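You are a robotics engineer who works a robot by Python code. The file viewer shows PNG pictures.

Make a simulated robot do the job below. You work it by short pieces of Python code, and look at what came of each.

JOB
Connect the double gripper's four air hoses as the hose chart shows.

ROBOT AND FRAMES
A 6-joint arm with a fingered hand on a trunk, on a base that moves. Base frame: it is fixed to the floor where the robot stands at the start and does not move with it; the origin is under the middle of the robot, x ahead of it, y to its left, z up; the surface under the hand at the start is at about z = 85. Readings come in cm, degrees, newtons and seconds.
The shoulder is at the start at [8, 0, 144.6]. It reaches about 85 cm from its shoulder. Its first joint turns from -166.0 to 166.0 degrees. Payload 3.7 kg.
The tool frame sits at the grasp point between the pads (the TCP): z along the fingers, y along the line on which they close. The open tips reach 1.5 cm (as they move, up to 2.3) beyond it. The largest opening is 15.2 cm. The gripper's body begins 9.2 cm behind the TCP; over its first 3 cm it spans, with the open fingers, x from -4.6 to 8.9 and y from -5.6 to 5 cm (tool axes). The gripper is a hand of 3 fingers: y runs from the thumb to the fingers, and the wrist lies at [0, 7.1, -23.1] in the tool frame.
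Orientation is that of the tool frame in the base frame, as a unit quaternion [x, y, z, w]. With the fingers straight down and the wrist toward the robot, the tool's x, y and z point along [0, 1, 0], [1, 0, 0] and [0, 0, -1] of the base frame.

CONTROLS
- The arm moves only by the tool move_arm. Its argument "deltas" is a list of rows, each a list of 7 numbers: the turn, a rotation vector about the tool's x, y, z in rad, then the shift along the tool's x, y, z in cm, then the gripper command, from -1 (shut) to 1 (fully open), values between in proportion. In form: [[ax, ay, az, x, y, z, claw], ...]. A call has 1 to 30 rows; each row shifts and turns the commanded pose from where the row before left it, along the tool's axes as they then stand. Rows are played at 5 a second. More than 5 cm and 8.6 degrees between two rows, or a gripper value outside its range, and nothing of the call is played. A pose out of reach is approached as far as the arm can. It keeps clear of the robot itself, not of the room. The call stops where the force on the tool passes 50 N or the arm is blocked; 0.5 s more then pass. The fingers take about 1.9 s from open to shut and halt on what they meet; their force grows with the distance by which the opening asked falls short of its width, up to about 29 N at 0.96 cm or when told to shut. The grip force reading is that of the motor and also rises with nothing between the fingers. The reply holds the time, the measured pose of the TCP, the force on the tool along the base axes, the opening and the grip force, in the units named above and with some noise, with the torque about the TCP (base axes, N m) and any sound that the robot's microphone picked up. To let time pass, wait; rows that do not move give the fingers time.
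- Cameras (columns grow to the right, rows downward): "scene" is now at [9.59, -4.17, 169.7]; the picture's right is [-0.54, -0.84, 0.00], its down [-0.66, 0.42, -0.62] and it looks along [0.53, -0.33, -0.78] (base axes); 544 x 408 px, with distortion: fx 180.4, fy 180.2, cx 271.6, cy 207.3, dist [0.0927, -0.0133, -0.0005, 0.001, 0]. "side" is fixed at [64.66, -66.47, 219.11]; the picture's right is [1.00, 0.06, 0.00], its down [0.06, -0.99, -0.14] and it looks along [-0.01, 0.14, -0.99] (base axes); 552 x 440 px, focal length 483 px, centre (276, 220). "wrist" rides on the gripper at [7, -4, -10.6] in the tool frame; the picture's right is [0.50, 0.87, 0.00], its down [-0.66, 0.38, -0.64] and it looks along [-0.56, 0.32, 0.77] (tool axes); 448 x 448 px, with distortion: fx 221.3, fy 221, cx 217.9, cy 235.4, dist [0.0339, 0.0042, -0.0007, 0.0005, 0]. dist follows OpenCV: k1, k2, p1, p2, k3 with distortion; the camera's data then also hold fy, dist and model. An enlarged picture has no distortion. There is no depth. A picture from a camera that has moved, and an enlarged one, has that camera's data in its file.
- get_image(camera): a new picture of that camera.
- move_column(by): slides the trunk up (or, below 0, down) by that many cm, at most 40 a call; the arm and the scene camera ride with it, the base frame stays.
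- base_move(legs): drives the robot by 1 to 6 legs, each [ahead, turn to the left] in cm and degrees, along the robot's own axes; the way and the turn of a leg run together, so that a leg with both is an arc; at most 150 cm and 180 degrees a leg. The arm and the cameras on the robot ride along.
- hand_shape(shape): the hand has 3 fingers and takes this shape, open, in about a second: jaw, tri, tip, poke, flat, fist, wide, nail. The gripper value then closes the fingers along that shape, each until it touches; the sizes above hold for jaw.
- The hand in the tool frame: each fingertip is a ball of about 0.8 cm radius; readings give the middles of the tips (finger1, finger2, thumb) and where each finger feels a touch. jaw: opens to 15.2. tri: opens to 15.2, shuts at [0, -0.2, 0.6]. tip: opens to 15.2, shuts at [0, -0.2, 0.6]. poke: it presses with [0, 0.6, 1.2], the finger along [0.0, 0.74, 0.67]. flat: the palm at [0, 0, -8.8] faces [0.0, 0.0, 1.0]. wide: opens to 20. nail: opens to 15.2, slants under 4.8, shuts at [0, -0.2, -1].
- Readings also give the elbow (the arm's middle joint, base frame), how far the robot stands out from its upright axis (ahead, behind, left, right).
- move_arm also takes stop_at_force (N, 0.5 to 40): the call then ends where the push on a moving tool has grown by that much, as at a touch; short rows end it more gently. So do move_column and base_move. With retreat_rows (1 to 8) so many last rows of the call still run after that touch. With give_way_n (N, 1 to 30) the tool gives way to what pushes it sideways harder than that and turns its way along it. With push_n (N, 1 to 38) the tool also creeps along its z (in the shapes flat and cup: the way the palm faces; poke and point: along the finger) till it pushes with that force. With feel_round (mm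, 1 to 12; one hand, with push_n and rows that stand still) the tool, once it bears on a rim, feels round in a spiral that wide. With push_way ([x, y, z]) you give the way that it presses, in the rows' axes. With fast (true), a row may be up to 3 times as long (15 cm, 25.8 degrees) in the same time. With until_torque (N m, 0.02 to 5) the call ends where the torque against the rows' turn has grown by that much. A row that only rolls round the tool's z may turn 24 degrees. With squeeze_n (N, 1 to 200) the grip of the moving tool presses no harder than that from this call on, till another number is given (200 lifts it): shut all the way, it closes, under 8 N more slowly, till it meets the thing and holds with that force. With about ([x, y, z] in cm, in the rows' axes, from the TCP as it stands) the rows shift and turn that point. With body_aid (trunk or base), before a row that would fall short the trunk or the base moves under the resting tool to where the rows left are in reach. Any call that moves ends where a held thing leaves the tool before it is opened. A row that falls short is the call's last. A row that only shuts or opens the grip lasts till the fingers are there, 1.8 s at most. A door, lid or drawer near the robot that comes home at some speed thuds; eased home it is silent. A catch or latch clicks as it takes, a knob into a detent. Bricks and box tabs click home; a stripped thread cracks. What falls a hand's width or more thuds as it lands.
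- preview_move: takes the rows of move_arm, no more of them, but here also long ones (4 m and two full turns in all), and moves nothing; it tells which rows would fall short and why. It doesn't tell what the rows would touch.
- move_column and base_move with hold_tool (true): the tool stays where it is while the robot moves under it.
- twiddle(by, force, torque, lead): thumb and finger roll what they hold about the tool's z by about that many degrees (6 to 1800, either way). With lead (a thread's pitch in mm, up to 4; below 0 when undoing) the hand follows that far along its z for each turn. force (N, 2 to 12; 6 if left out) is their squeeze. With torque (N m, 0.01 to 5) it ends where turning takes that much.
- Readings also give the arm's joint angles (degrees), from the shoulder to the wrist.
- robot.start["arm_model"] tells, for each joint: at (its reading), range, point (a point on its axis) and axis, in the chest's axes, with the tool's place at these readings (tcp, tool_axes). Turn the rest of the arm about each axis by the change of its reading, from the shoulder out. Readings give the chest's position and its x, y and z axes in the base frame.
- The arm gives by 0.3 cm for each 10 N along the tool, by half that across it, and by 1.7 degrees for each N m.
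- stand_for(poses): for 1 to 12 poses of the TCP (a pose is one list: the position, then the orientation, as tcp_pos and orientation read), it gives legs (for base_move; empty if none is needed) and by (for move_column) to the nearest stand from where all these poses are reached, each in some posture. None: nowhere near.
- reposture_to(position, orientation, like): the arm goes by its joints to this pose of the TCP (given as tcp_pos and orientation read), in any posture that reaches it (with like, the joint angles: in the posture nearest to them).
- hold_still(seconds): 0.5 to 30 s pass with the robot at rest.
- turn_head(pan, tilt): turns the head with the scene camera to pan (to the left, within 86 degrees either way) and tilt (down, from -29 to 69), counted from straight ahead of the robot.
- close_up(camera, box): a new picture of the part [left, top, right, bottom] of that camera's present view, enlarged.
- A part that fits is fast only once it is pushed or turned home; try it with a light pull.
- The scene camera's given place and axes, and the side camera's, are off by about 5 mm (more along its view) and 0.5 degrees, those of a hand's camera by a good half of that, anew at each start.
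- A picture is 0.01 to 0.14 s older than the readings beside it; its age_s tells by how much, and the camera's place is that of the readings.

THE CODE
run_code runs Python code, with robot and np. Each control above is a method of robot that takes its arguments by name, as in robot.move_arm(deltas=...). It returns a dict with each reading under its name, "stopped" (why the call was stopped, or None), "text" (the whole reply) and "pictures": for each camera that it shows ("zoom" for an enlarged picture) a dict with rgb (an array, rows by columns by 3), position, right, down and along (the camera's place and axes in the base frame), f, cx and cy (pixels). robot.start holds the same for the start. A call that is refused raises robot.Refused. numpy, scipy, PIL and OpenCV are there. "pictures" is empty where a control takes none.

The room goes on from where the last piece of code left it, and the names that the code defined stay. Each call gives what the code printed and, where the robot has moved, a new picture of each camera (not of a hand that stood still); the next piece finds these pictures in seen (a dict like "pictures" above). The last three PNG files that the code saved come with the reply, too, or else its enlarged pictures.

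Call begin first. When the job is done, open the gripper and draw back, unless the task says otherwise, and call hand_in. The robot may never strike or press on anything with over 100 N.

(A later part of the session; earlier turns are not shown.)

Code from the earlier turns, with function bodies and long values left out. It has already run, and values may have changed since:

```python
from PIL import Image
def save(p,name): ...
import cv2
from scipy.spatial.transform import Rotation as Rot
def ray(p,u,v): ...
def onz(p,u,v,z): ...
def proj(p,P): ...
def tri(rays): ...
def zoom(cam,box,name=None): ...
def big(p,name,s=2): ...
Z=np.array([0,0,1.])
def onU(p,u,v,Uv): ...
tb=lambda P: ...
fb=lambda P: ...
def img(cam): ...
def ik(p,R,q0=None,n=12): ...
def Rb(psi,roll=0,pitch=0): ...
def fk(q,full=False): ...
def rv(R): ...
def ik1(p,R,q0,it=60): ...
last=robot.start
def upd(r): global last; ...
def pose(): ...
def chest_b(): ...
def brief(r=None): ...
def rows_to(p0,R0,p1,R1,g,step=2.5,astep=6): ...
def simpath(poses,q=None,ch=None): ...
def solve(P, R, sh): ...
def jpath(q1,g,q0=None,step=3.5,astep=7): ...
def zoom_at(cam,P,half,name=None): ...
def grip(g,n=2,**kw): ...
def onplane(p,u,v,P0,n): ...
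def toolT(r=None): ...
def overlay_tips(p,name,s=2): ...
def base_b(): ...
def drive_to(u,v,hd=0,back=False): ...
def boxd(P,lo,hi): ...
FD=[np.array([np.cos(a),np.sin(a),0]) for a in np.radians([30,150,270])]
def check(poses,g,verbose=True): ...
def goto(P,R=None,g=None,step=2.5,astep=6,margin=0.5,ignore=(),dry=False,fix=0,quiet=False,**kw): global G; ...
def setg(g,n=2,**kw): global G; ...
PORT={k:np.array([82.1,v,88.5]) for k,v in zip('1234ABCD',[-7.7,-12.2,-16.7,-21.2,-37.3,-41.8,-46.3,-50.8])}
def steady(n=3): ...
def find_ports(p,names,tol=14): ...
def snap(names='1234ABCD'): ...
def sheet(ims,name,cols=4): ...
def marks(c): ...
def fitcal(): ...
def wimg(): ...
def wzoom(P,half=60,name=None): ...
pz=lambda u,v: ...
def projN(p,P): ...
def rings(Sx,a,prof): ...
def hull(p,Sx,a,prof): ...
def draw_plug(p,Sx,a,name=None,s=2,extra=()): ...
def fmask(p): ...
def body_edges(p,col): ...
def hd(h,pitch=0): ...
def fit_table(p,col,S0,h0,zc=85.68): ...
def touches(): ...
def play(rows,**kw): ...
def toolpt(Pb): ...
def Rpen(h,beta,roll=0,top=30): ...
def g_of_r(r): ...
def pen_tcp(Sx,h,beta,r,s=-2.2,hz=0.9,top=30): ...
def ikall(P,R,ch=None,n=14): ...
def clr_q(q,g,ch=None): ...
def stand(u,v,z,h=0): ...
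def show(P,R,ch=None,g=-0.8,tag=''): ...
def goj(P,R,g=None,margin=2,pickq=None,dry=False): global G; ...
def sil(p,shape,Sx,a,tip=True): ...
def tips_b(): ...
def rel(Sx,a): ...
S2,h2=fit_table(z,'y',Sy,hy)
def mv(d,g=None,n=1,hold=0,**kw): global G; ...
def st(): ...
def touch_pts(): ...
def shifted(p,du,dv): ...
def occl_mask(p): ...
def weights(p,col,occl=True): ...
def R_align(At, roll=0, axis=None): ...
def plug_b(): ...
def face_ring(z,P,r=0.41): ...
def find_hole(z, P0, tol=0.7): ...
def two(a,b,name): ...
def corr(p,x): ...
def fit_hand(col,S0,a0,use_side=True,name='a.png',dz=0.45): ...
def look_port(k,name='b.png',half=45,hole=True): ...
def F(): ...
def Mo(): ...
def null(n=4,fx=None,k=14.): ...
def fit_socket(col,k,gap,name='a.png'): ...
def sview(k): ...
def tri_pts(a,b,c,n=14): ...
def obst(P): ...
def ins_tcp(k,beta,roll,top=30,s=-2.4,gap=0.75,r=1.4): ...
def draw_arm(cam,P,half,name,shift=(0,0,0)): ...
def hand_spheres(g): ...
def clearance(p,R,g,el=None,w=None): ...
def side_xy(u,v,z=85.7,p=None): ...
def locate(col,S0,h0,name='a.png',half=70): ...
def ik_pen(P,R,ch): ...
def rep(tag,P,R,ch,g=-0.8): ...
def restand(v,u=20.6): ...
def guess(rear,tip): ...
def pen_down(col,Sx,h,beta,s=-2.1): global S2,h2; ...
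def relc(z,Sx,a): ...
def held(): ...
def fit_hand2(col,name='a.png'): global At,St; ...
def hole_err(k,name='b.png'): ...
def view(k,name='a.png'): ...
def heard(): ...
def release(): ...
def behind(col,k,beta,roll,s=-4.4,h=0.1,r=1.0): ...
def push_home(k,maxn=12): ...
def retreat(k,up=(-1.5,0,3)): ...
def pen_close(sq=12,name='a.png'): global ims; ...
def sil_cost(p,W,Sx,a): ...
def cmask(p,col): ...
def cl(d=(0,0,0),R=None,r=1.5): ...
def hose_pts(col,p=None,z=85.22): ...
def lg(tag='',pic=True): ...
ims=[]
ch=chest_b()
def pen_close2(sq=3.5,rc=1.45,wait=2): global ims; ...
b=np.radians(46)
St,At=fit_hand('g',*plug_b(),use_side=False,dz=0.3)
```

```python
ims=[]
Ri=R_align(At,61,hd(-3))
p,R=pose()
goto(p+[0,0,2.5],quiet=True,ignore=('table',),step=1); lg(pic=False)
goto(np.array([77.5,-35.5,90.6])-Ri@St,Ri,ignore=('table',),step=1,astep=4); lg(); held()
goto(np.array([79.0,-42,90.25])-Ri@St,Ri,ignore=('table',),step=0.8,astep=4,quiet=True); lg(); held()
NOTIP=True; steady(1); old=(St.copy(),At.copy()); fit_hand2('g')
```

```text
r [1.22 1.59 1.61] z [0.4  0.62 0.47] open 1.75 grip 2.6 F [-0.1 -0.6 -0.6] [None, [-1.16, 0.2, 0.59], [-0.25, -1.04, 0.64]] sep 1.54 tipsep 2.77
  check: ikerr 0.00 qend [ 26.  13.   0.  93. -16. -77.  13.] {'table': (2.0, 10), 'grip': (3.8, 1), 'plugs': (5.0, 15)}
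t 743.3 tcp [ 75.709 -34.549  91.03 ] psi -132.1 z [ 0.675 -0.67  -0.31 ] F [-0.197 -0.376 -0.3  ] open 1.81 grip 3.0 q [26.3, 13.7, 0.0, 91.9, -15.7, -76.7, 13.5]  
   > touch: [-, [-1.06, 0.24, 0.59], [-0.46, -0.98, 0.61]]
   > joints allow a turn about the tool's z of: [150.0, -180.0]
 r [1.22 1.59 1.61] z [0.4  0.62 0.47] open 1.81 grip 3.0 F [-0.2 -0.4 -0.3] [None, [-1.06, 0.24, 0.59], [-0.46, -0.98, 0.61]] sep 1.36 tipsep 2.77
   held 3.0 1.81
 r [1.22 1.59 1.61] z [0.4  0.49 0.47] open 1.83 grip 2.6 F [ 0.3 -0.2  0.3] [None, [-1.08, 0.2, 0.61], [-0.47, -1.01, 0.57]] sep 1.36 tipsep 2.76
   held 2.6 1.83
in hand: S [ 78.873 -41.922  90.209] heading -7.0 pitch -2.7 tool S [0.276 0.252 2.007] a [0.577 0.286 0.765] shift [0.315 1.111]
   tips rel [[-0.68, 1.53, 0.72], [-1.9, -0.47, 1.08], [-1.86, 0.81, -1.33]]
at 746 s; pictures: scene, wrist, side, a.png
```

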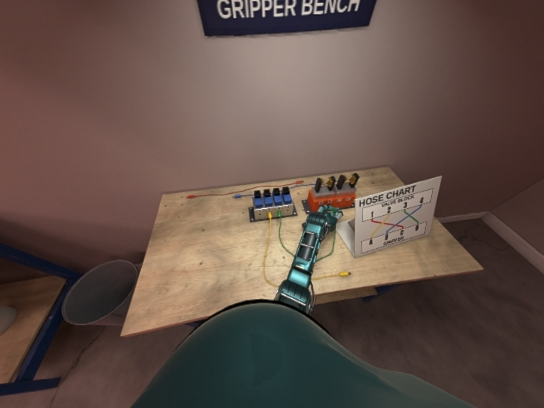

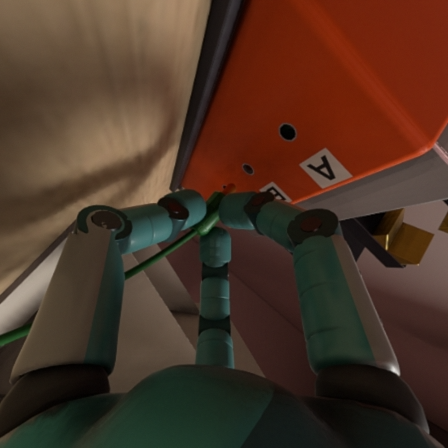

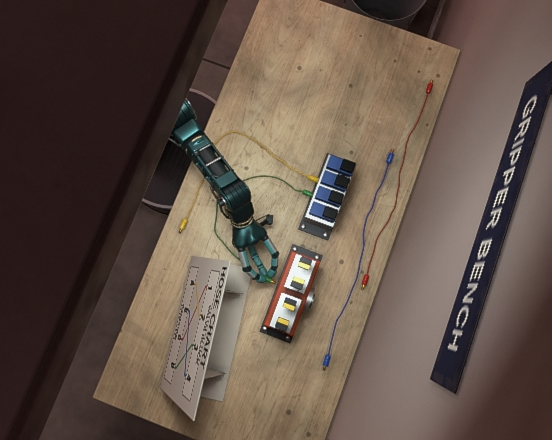

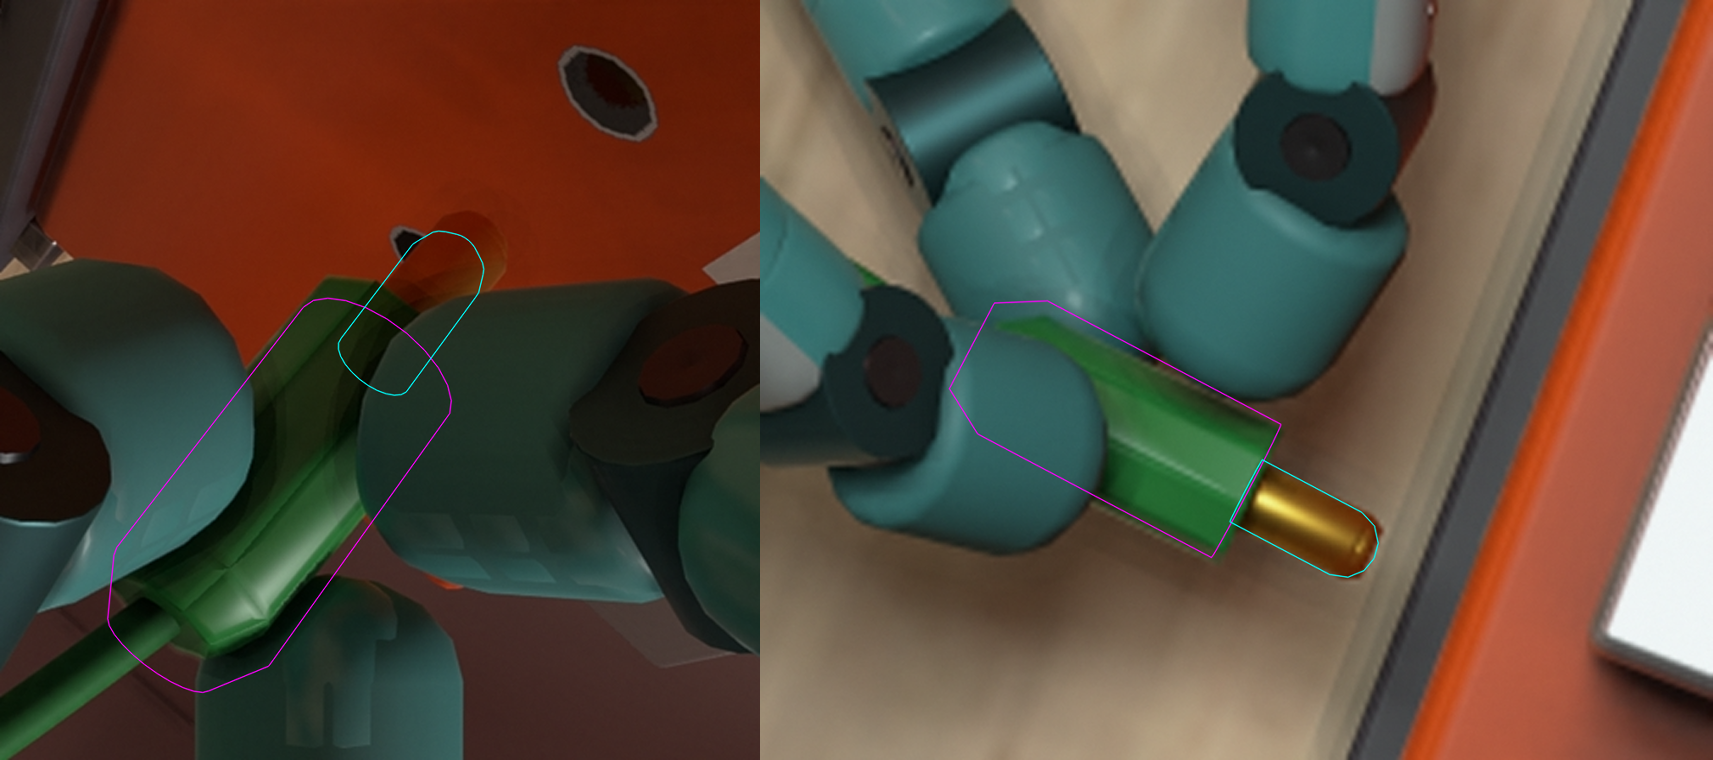

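```python
St,At=old[0].copy(),old[1].copy()
z=wzoom(plug_b()[0]-0.3*plug_b()[1],45)
hsv=cv2.cvtColor(cv2.GaussianBlur(z['rgb'],(0,0),1),cv2.COLOR_RGB2HSV).astype(int)
for px in [(200,175),(190,200),(170,230),(130,340),(100,365),(215,180),(265,145),(280,150),(250,165),(240,120),(140,250),(220,250)]: print(px,hsv[px[1],px[0]]*[2,1,1],z['rgb'][px[1],px[0]])
def bright(z,g=0.55):
    q=dict(z); q['rgb']=(255*(z['rgb']/255.)**g).astype(np.uint8); return q
p,R=z['tool']; two(draw_plug(bright(z),p+R@St,R@At,s=2),np.repeat(((weights(z,'g')+1)*127).astype(np.uint8)[...,None],3,2),'a.png')
```

```text
(200, 175) [ 94 161  57] [37 57 21]
(190, 200) [104 168  50] [27 51 17]
(170, 230) [ 92 147  45] [31 46 20]
(130, 340) [122 151  76] [23 68 25]
(100, 365) [124 124  64] [33 64 35]
(215, 180) [ 84 180  41] [29 41 12]
(265, 145) [ 12 255 107] [106  23   0]
(280, 150) [ 18 248 112] [112  34   3]
(250, 165) [ 14 255  87] [86 21  0]
(240, 120) [ 14 234 146] [146  45  12]
(140, 250) [174 104 108] [ 64 109 105]
(220, 250) [152 103  52] [31 52 41]
at 746 s; pictures: a.png
```

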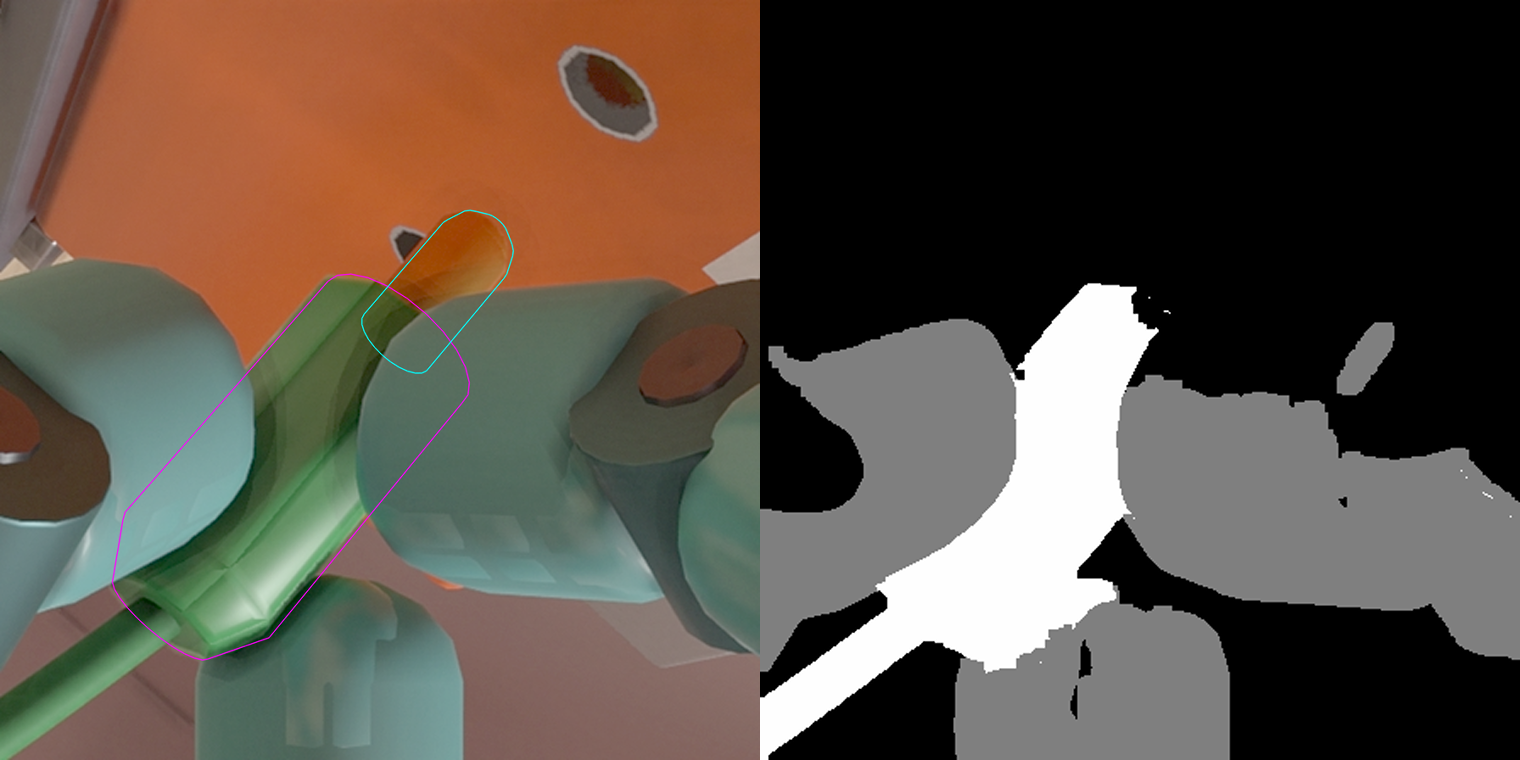

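```python
def hole_err(k,name='b.png'):
    P=PORT[k].copy(); z=wzoom(P-[1.3,0,0],45); H,sc=find_hole(z,P,0.9); p,R=z['tool']; Sx,a=p+R@St,R@At
    im=draw_plug(bright(z),Sx,a,s=2); cv2.polylines(im,[np.round((face_ring(z,H)*2+.5)*16).astype(np.int32)],True,(0,255,0),1,cv2.LINE_AA,4)
    two(im,zoom_at('side',P-[1.5,0,0],16)['rgb'],name); d=H-(Sx+1.41*a); r=H-tb(z['position']); r/=r[0]
    print('hole',H,'score %.2f'%sc,'hole-tip',d,'axis',a,'ray',r); return d
goto(np.array([79.05,-49.8,90.2])-Ri@St,Ri,ignore=('table',),step=0.6,astep=4,stop_at_force=4); lg(pic=False); held()
steady(1); d=hole_err('D')
```

```text
check: ikerr 0.01 qend [ 41.  30.   0.  65.  -9. -63.   0.] {'table': (1.6, 10), 'grip': (2.0, 1), 'chart': (1.7, 13), 'rib': (1.3, 6)}
t 749.9 tcp [ 77.04  -48.808  90.41 ] psi -131.6 z [ 0.678 -0.664 -0.315] F [-0.125  0.066 -0.3  ] open 1.81 grip 3.4 q [41.6, 30.6, 0.0, 63.8, -8.2, -63.0, -0.3]  
   > touch: [-, [-1.14, 0.13, 0.61], [-0.42, -0.88, 0.62]]
   > joints allow a turn about the tool's z of: [170.0, -150.0]
 r [1.22 1.53 1.61] z [0.4  0.53 0.47] open 1.81 grip 3.4 F [-0.1  0.1 -0.3] [None, [-1.14, 0.13, 0.61], [-0.42, -0.88, 0.62]] sep 1.24 tipsep 2.73
   held 3.4 1.81
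hole [ 81.35  -49.847  90.196] score 1.54 hole-tip [1.077 0.112 0.175] axis [ 0.999 -0.049 -0.005] ray [ 1.    -1.644  0.133]
at 750 s; pictures: scene, wrist, side, b.png
```

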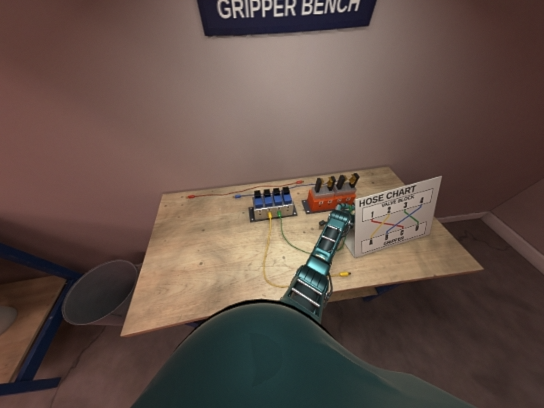

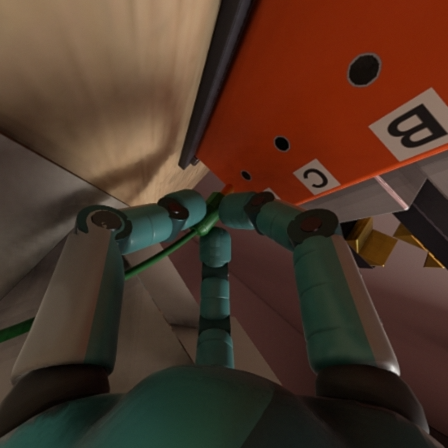

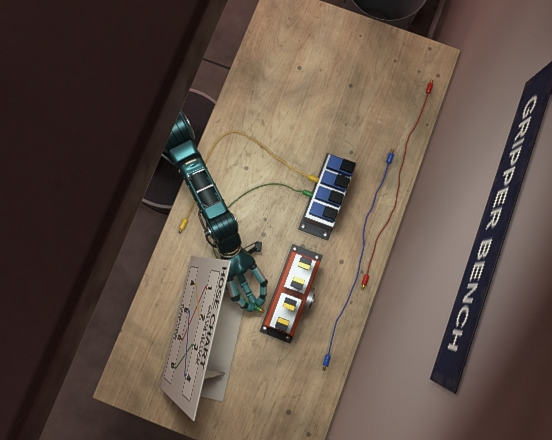

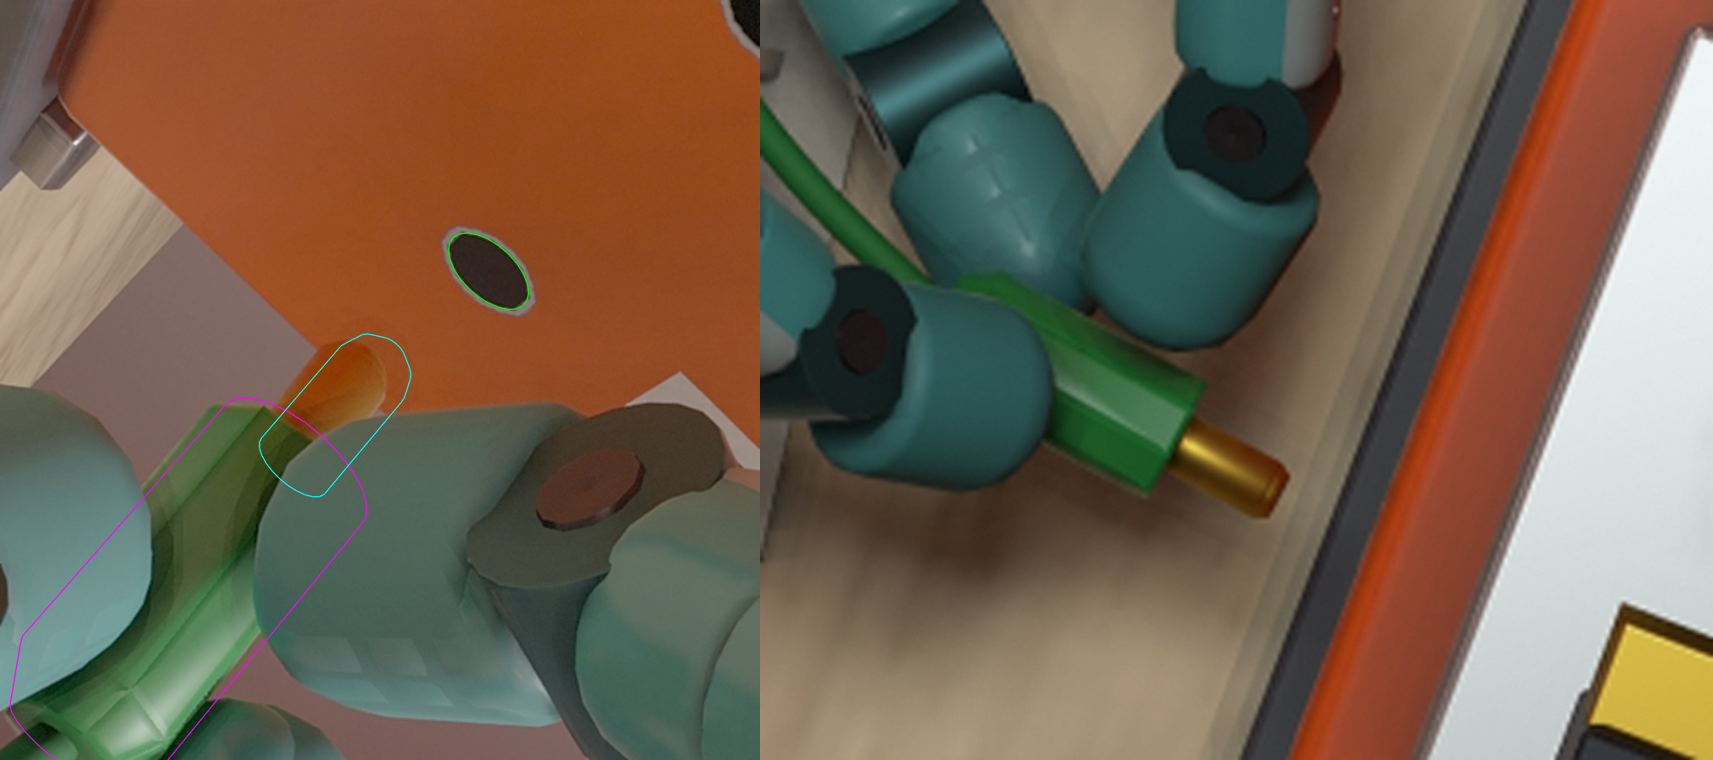

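```python
zA=zoom_at('side',[82,-31,86],16); zB=zoom_at('side',[82,-56,86],16)
two(zA['rgb'],zB['rgb'],'a.png'); print(zA['rgb'].shape)
```

```text
(440, 552, 3)
at 750 s; pictures: a.png
```

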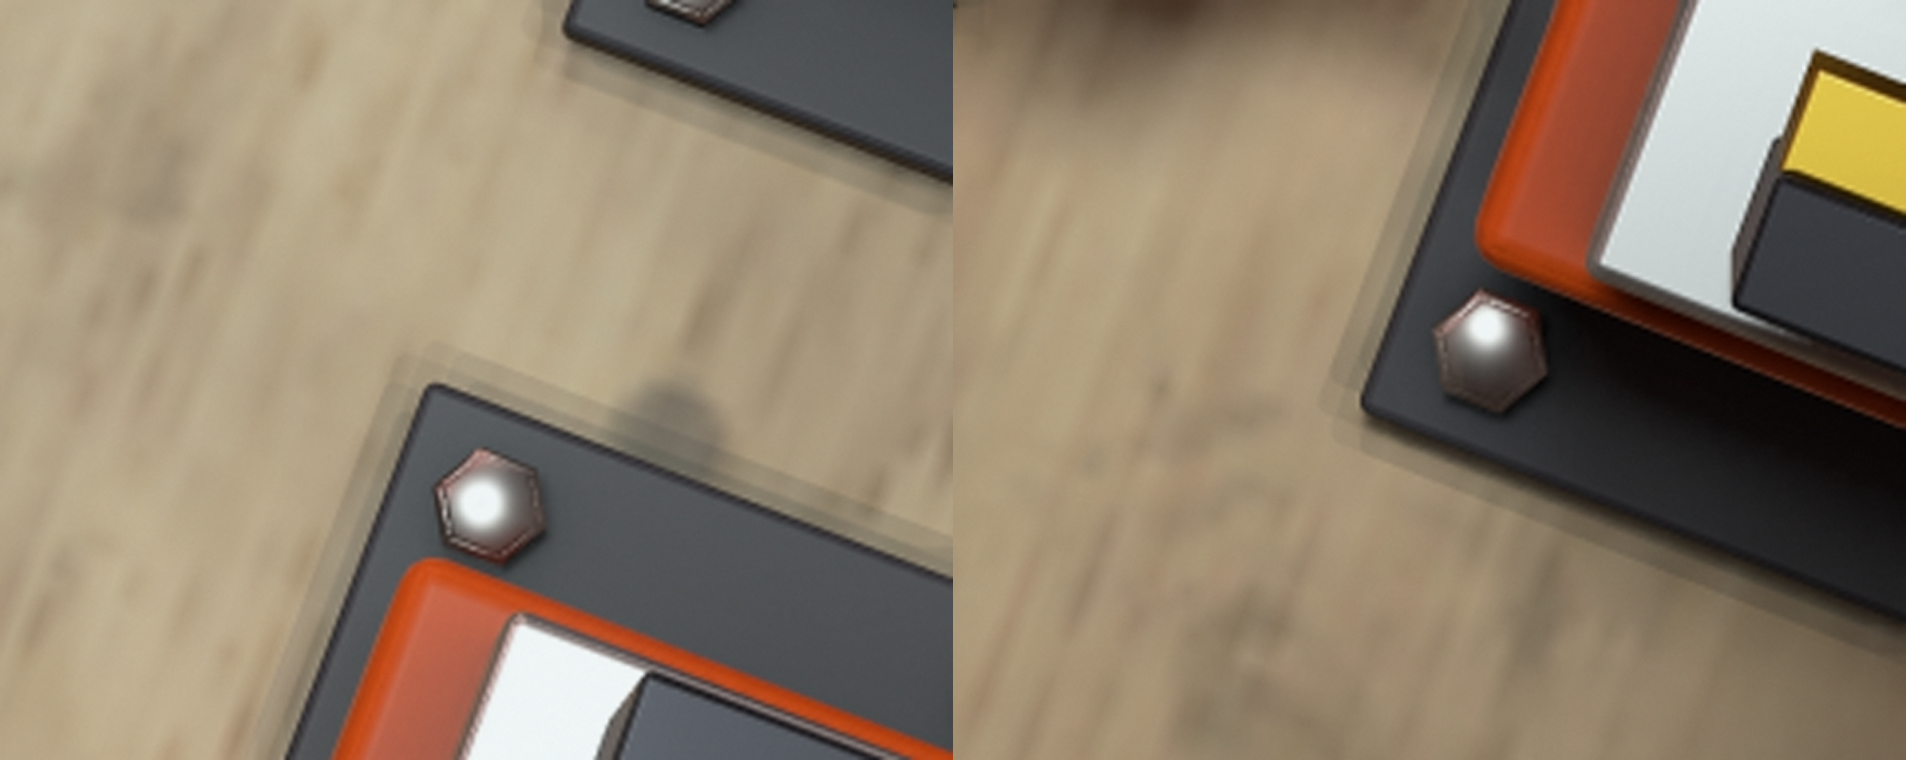

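```python
k_=760/440
def sp(z,u,v,h): return tb(onz(z,(u+.5)/k_-.5,(v+.5)/k_-.5,h))
cA=sp(zA,430,380,85.8); cB=sp(zB,405,414,85.8); bA=sp(zA,489,505,86.3); bB=sp(zB,538,352,86.3)
print(cA,cB,(cA+cB)/2,bA,bB,(bA+bB)/2)
oA=sp(zA,413,547,94); oB=sp(zB,516,257,94); print(oA,oB,(oA+oB)/2)
zD=zoom_at('side',PORT['D']-[1.5,0,0],16)
for nm,px in (('tip now',(1280,493)),('failed',(1364,478)),('before',(1321,485)),('inner',(1291,760)),('inner',(1580,0))):
    print(nm,sp(zD,px[0]-760,px[1],90.13))
```

```text
[ 81.485 -31.156  85.8  ] [ 81.369 -56.655  85.8  ] [ 81.427 -43.906  85.8  ] [ 82.63  -32.327  86.3  ] [ 82.534 -55.436  86.3  ] [ 82.582 -43.882  86.3  ]
[ 81.948 -33.74   94.   ] [ 81.902 -53.941  94.   ] [ 81.925 -43.841  94.   ]
tip now [ 80.734 -51.013  90.13 ]
failed [ 81.545 -50.533  90.13 ]
before [ 81.127 -50.772  90.13 ]
inner [ 81.875 -53.675  90.13 ]
inner [ 81.94  -44.798  90.13 ]
at 750 s; pictures: 1215_zoom.png
```

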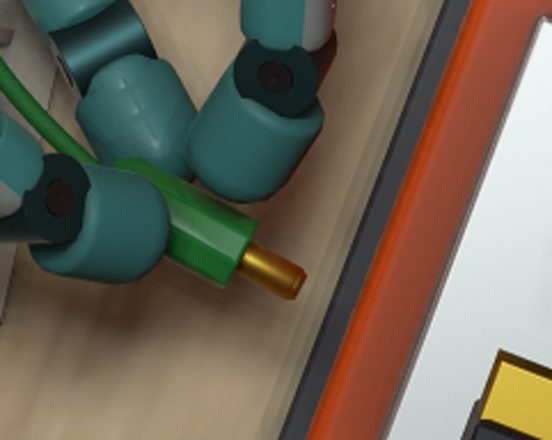

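```python
HS={}
for k in 'BCD':
    z=wzoom(PORT[k],45); HS[k]=find_hole(z,PORT[k].copy(),0.9); print(k,HS[k], tb(z['position']))
zc=wzoom(np.array([81,-55,85.8]),25); Image.fromarray(cv2.resize(bright(zc)['rgb'],None,fx=2,fy=2,interpolation=cv2.INTER_CUBIC)).save('a.png')
z23=zoom_at('side',(PORT['2']+PORT['3'])/2-[1.5,0,0],16); Image.fromarray(cv2.resize(z23['rgb'],None,fx=k_,fy=k_,interpolation=cv2.INTER_CUBIC)).save('b.png')
```

```text
B (array([ 81.35 , -40.833,  90.131]), 1.411186695098877) [ 72.809 -35.807  89.058]
C (array([ 81.35 , -45.342,  90.163]), 2.3094263076782227) [ 72.809 -35.807  89.058]
D (array([ 81.35 , -49.846,  90.196]), 1.5304973125457764) [ 72.809 -35.807  89.058]
at 750 s; pictures: a.png, b.png
```

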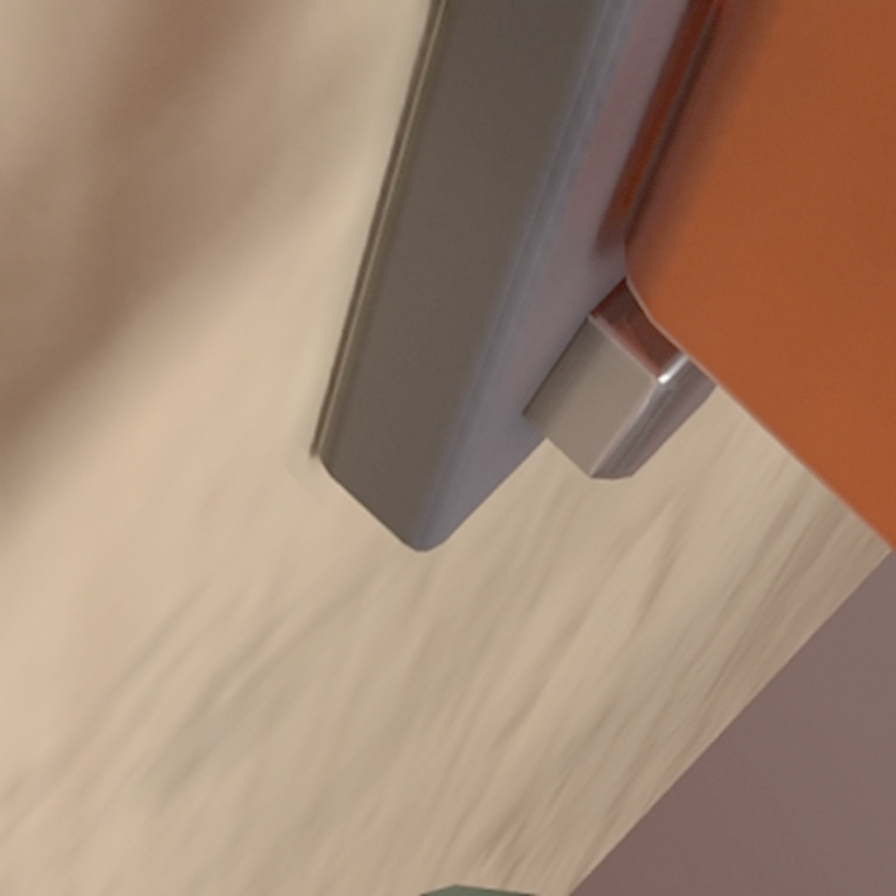

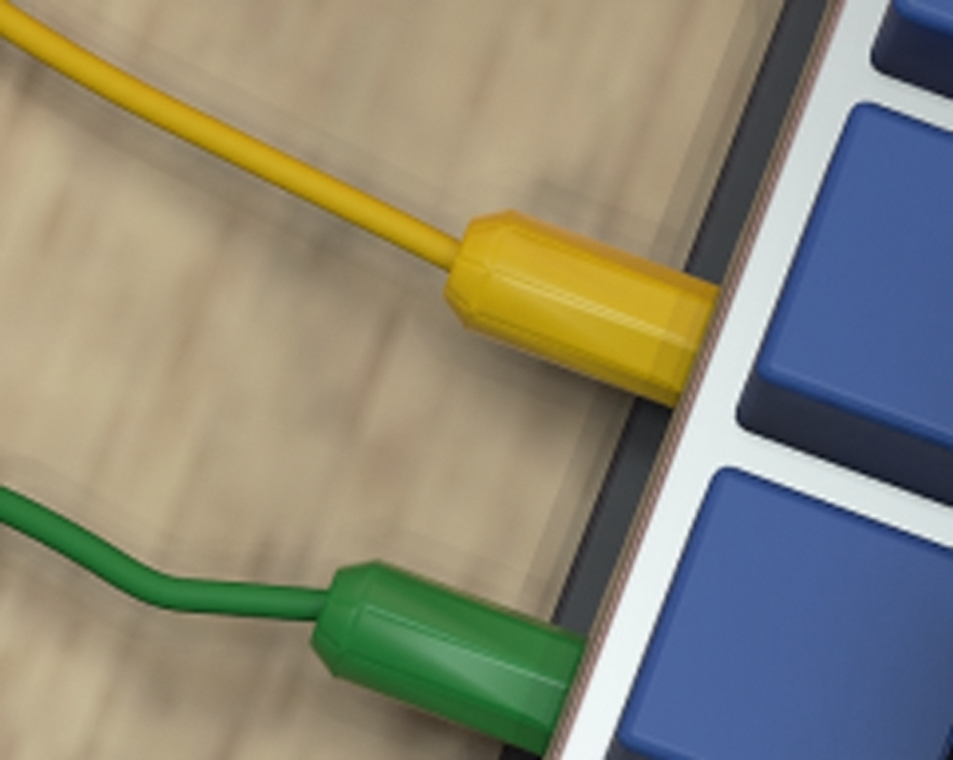

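```python
s2=sp(z23,696,346,90.13); s3=sp(z23,565,695,90.13); print(s2,s3,s2-s3)
def wU(z,u,v,U,s=2):
    o=tb(z['position']); X=tb(onz(z,(u+.5)/s-.5,(v+.5)/s-.5,85.0)); d=X-o; return o+d*(U-o[0])/d[0]
for px in [(424,556),(312,458),(370,507)]: print(px,wU(zc,*px,81.35-0.47))
print('orange end',wU(zc,800,462,81.35))
```

```text
[ 82.013 -12.839  90.13 ] [ 82.    -17.202  90.13 ] [0.013 4.363 0.   ]
(424, 556) [ 80.88  -55.992  85.936]
(312, 458) [ 80.88  -56.055  85.177]
(370, 507) [ 80.88  -56.004  85.566]
orange end [ 81.35  -53.133  87.287]
at 750 s; pictures: none, as the robot has not moved
```

```python
def pivot(deg):
    global St,At
    w=np.cross(Z,FD[0]); Q=Rot.from_rotvec(np.radians(deg)*w).as_matrix(); c=np.array([-0.75,-0.4,0.6]); St=c+Q@(St-c); At=Q@At
pivot(-4.5); print(St,At,np.degrees(np.arccos(At[2])))
def side_tip(k,show=None):
    z=zoom_at('side',PORT[k]-[1.5,0,0],16); h=cv2.cvtColor(cv2.GaussianBlur(z['rgb'],(0,0),1),cv2.COLOR_RGB2HSV).astype(float); H=h[...,0]*2
    m=((H>26)&(H<52)&(h[...,1]>165)).astype(np.uint8); m=cv2.morphologyEx(m,cv2.MORPH_CLOSE,np.ones((7,7),np.uint8))
    vs,us=np.nonzero(m); X=np.array([tb(onz(z,u,v,90.13)) for u,v in zip(us,vs)]); f=SIDE[k]
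    s=(X[:,0]<f[0]-0.03)&(X[:,0]>f[0]-3.2)&(abs(X[:,1]-f[1])<1.3); X=X[s]
    if len(X)<30: print('no brass'); return None
    um=np.percentile(X[:,0],99.5); e=X[(X[:,0]>um-0.55)&(X[:,0]<um-0.2)]; v=(np.percentile(e[:,1],1)+np.percentile(e[:,1],99))/2
    print('   side: gap %.2f  tip V %.2f  dV %.2f  brass len %.2f'%(f[0]-um,v,f[1]-v,um-np.percentile(X[:,0],0.5))); return f[0]-um,f[1]-v
SIDE={'D':(81.90,-50.6),'C':(81.93,-46.13),'B':(81.95,-41.66),'A':(81.97,-37.2),'1':(82.03,-8.48),'2':(82.01,-12.84),'3':(82.0,-17.2),'4':(81.99,-21.56)}
side_tip('D')
mv([0.85,0.4,0.28],n=6,hold=2,stop_at_force=3); steady(1); lg(pic=False); d=hole_err('D'); side_tip('D')
```

```text
[0.361 0.279 2.261] [0.572 0.301 0.763] 40.2506275619278
   side: gap 1.22  tip V -51.04  dV 0.44  brass len 1.18
 r [1.22 1.6  1.61] z [0.4  0.59 0.47] open 1.77 grip 2.7 F [0.1 0.  0. ] [None, [-1.16, 0.03, 0.58], [-0.38, -1.01, 0.58]] sep 1.30 tipsep 2.81
hole [ 81.35  -49.685  90.143] score 1.17 hole-tip [ 0.027  0.209 -0.004] axis [ 0.992 -0.117 -0.041] ray [ 1.    -1.897  0.11 ]
   side: gap 0.29  tip V -50.71  dV 0.11  brass len 1.20
at 753 s; pictures: scene, wrist, side, b.png
```

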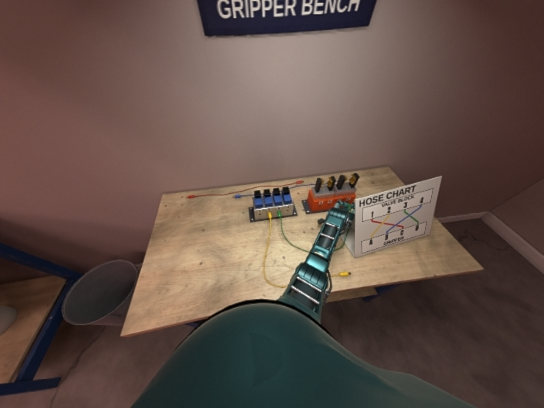

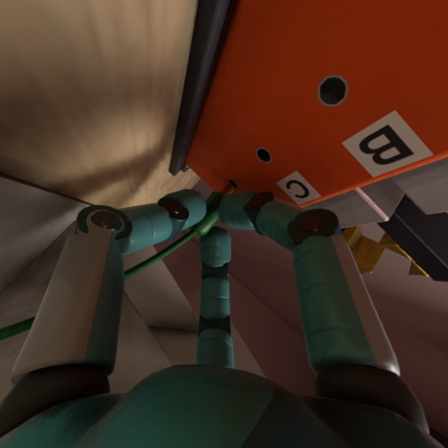

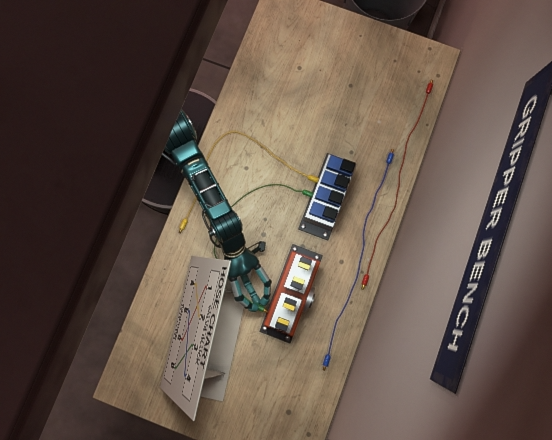

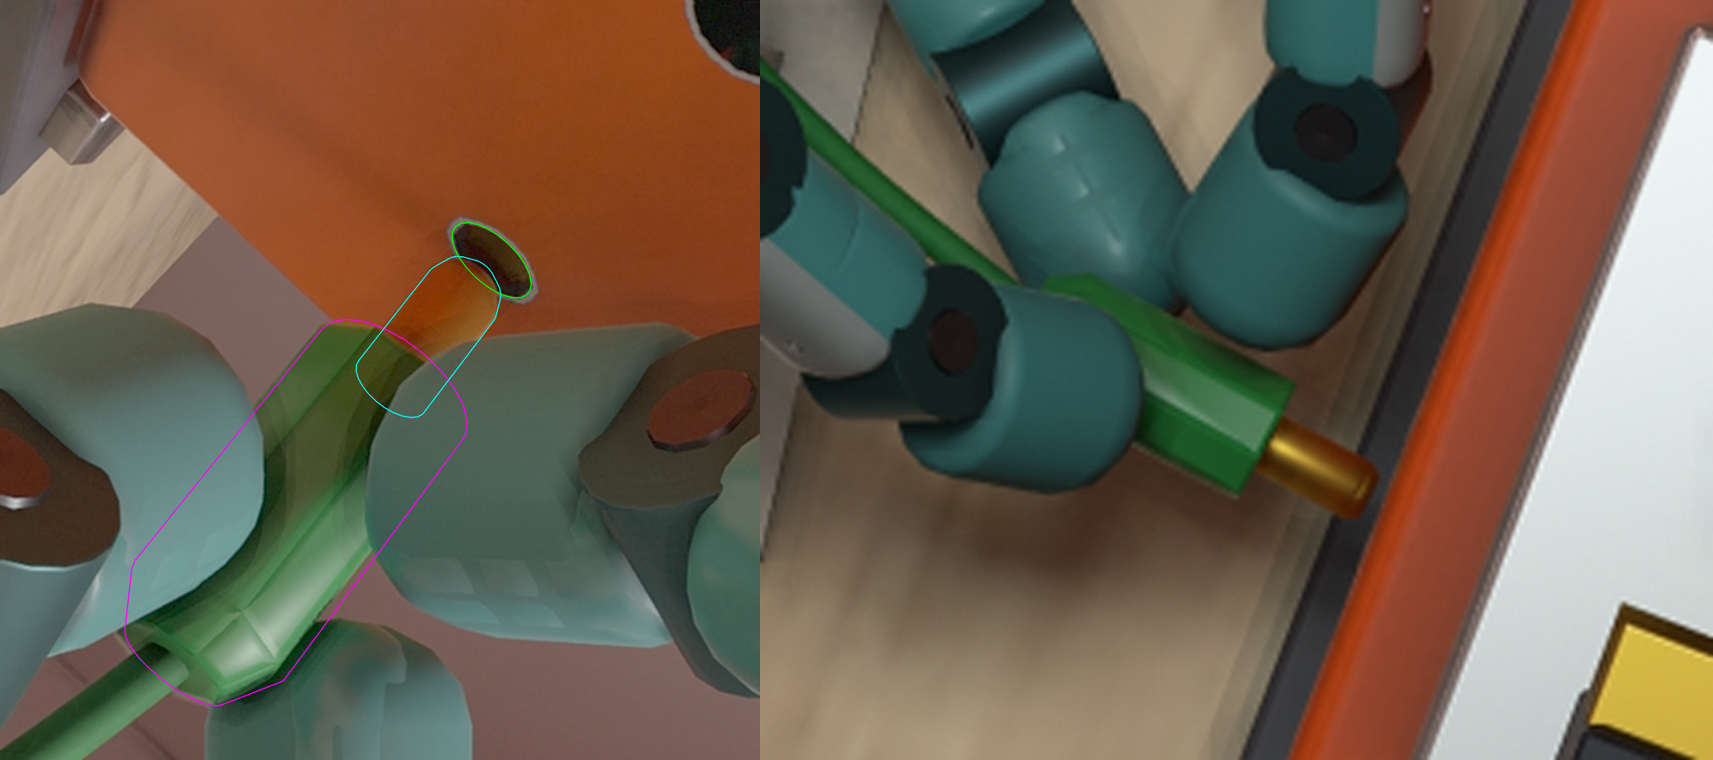

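```python
def creep(k,n=4,step=0.2,dv=0,dz=0,fmax=3):
    ims=[];ims2=[]
    for i in range(n):
        mv([step,dv,dz],n=2,hold=3); f=tb(last.get('mean force',last['force']))
        z=wzoom(PORT[k]-[1.3,0,0],36); p,R=z['tool']; ims.append(draw_plug(bright(z),p+R@St,R@At,s=1)); ims2.append(cv2.resize(sview(k)[:,56:496],(448,448)))
        print(i,pose()[0],'F',F().round(1),last['grip_force'],[t is not None for t in touch_pts()],heard()); side_tip(k)
        if np.linalg.norm(F())>fmax or sum(t is not None for t in touch_pts())<2: break
    while len(ims)<4: ims.append(ims[-1]*0); ims2.append(ims2[-1]*0)
    sheet(ims[-4:]+ims2[-4:],'a.png',4)
creep('D',3)
```

```text
0 [ 78.167 -48.394  90.78 ] F [-0.6  0.2 -0. ] 2.9 [False, True, True] []
   side: gap 0.12  tip V -50.79  dV 0.19  brass len 1.21
1 [ 78.373 -48.247  90.76 ] F [0.4 0.4 0. ] 3.1 [False, False, False] []
no brass
at 756 s; pictures: scene, wrist, side, a.png
```

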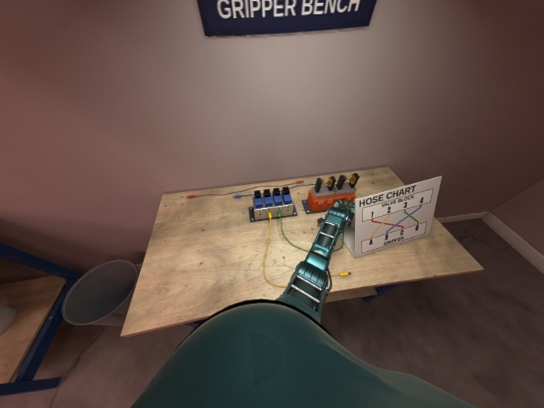

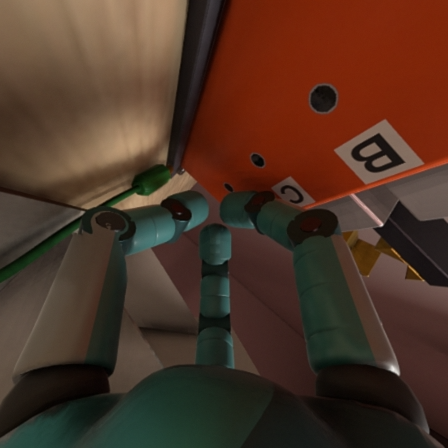

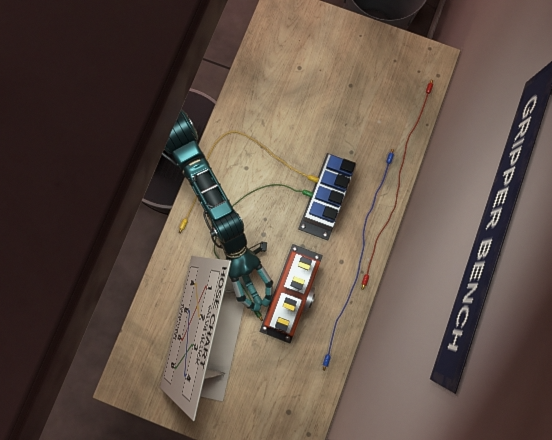

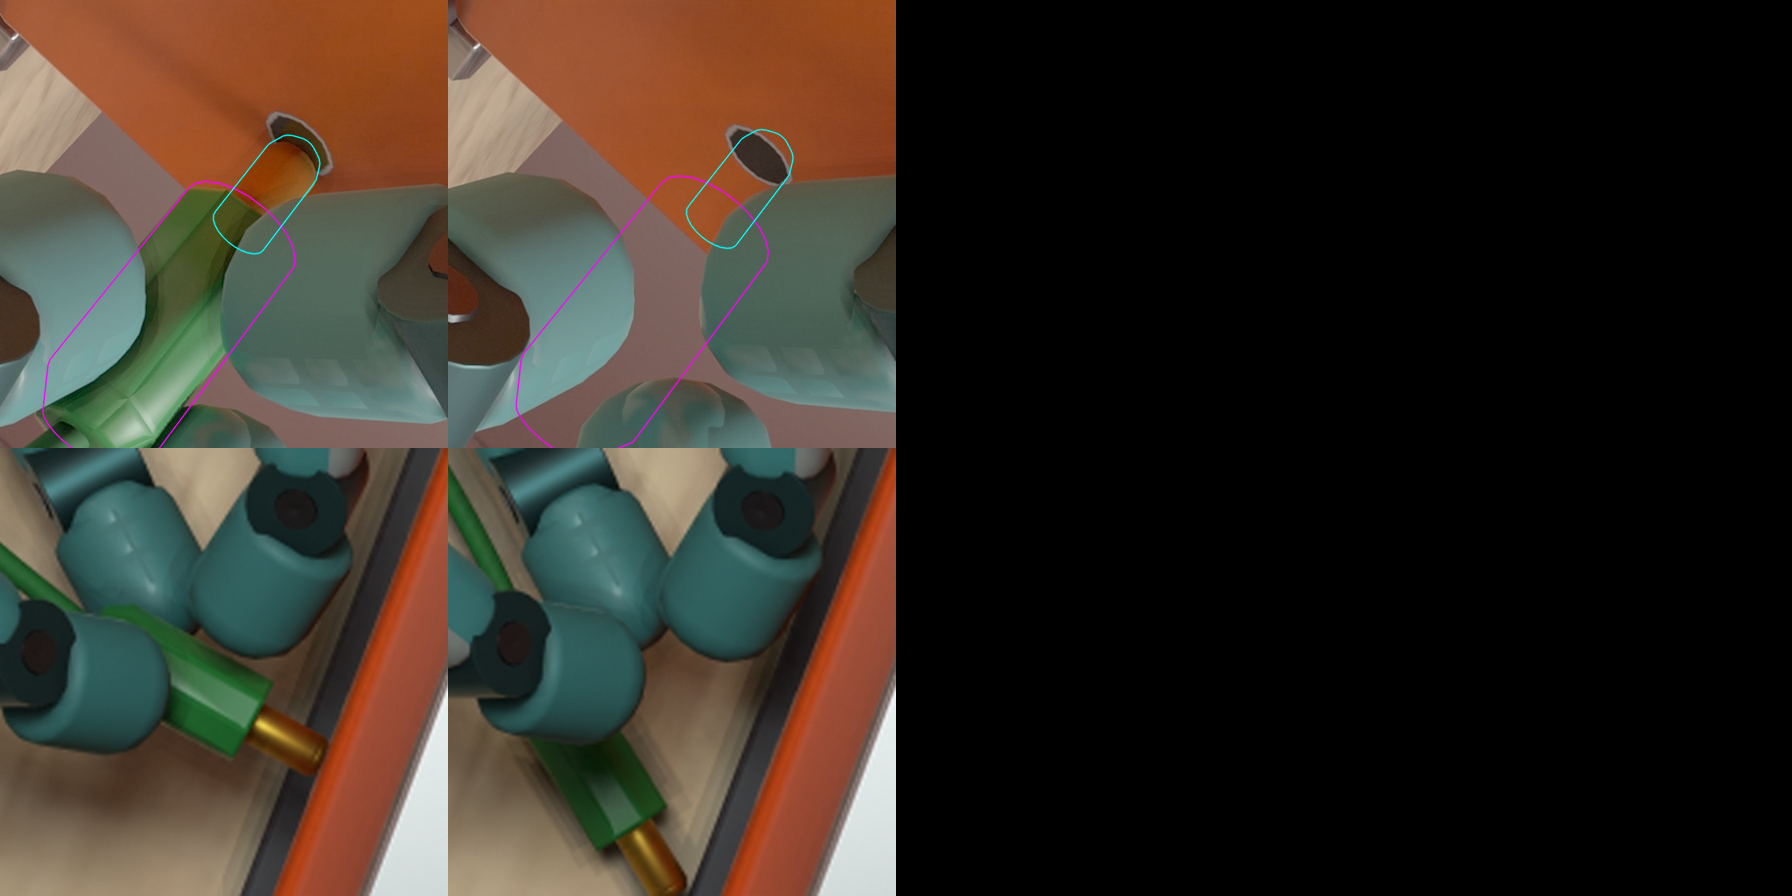

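```python
p,R=pose()
goto(p+[-1.2,2,0.3],ignore=('table',),margin=0.2,quiet=True,squeeze_n=6)
goto(p+[-1.8,8,1.5],ignore=('table',),margin=0.3,quiet=True)
goto(p+[-3,16,8],ignore=('table',),margin=0.3,quiet=True)
goto(p+[-5,23,10],g=g_of_r(2.5),quiet=True)
goj([62,-25,96],Rb(100))
NOTIP=False; w=wimg(); H=hose_pts('g',w)
for v in (-36,-34,-31,-29,-27,-25,-22):
    s=H[(abs(H[:,1]-v)<0.5)&(H[:,0]>55)&(H[:,0]<68)]; print(v,len(s),np.median(s[:,0]) if len(s) else None)
```

```text
goj [  41.   19.    0.  118.   31. -106.  146.] {'valve': (7.5, 0), 'chart': (7.6, 15)}
t 765.0 tcp [ 61.942 -25.085  96.07 ] psi 100.1 z [-0.003  0.002 -1.   ] F [ 0.036  0.221 -0.2  ] open 3.44 grip 0.0 q [41.4, 19.4, 0.0, 117.6, 31.5, -106.8, 146.5]  
   > joints allow a turn about the tool's z of: [30.0, -20.0]
-36 60 60.167701018880834
-34 45 59.5057906277298
-31 32 58.64327564321936
-29 37 59.60563249089417
-27 42 60.643507258338815
-25 33 61.80932324466129
-22 32 63.541908582655225
at 765 s; pictures: scene, wrist, side
```

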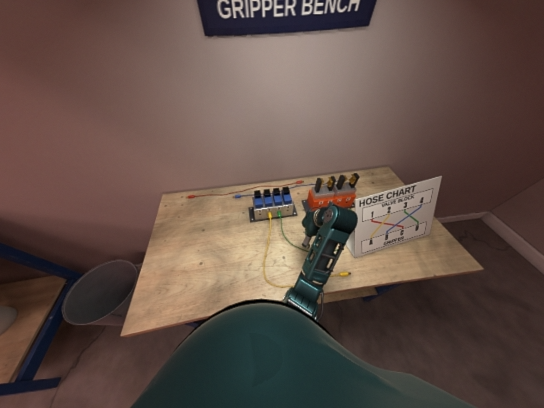

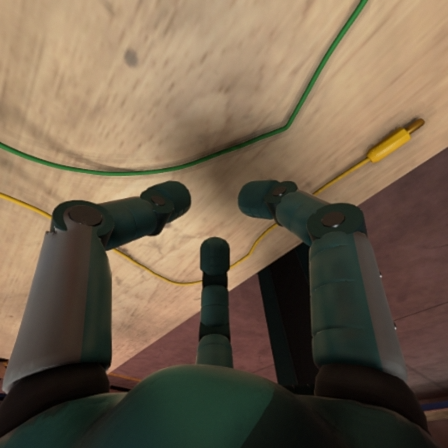

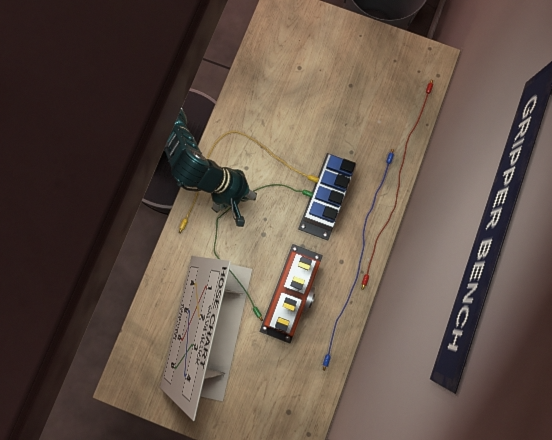

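```python
goto([60.4,-27.5,89],Rb(86),g=g_of_r(2.2),quiet=True,ignore=('table',))
steady(1); w=wimg(); H=hose_pts('g',w); s=H[(abs(H[:,1]-w['tool'][0][1])<1.0)&(H[:,0]>55)&(H[:,0]<66)]; u=np.median(s[:,0]); d=u-w['tool'][0][0]; print(u,d)
mv([d+0.1,0,-1.9],n=3,hold=1)
mv([0,0,-1.0],n=8,stop_at_force=3); print(last['stopped'],pose()[0],F())
G=-1; upd(robot.move_arm(deltas=[[0,0,0,0,0,0,-1]]*7,squeeze_n=6,push_n=2)); print(pose()[0],touch_pts())
p,R=pose(); d=R.T@np.array([-0.05,0.9,0]); 
upd(robot.move_arm(deltas=[[0,0,-0.01,float(d[0]),float(d[1]),0,-1]]*8,push_n=2)); brief()
```

```text
60.5160689643846 0.16734161416588478
stopped in row 5: the force on the tool changed by as much as was asked; the commanded pose now lies on the row's line, as far along as the tool got [ 60.533 -27.388  86.73 ] [0.227 0.28  0.5  ]
[ 60.562 -27.515  86.9  ] [None, None, None]
t 773.5 tcp [ 59.849 -20.384  86.82 ] psi 90.4 z [ 0.005 -0.006 -1.   ] F [ 0.058 -1.867  2.8  ] open 0.01 grip 6.4 q [35.4, 2.8, 0.0, 117.9, 21.7, -86.2, 149.7]  
   > joints allow a turn about the tool's z of: [20.0, -50.0]
at 774 s; pictures: scene, wrist, side
```

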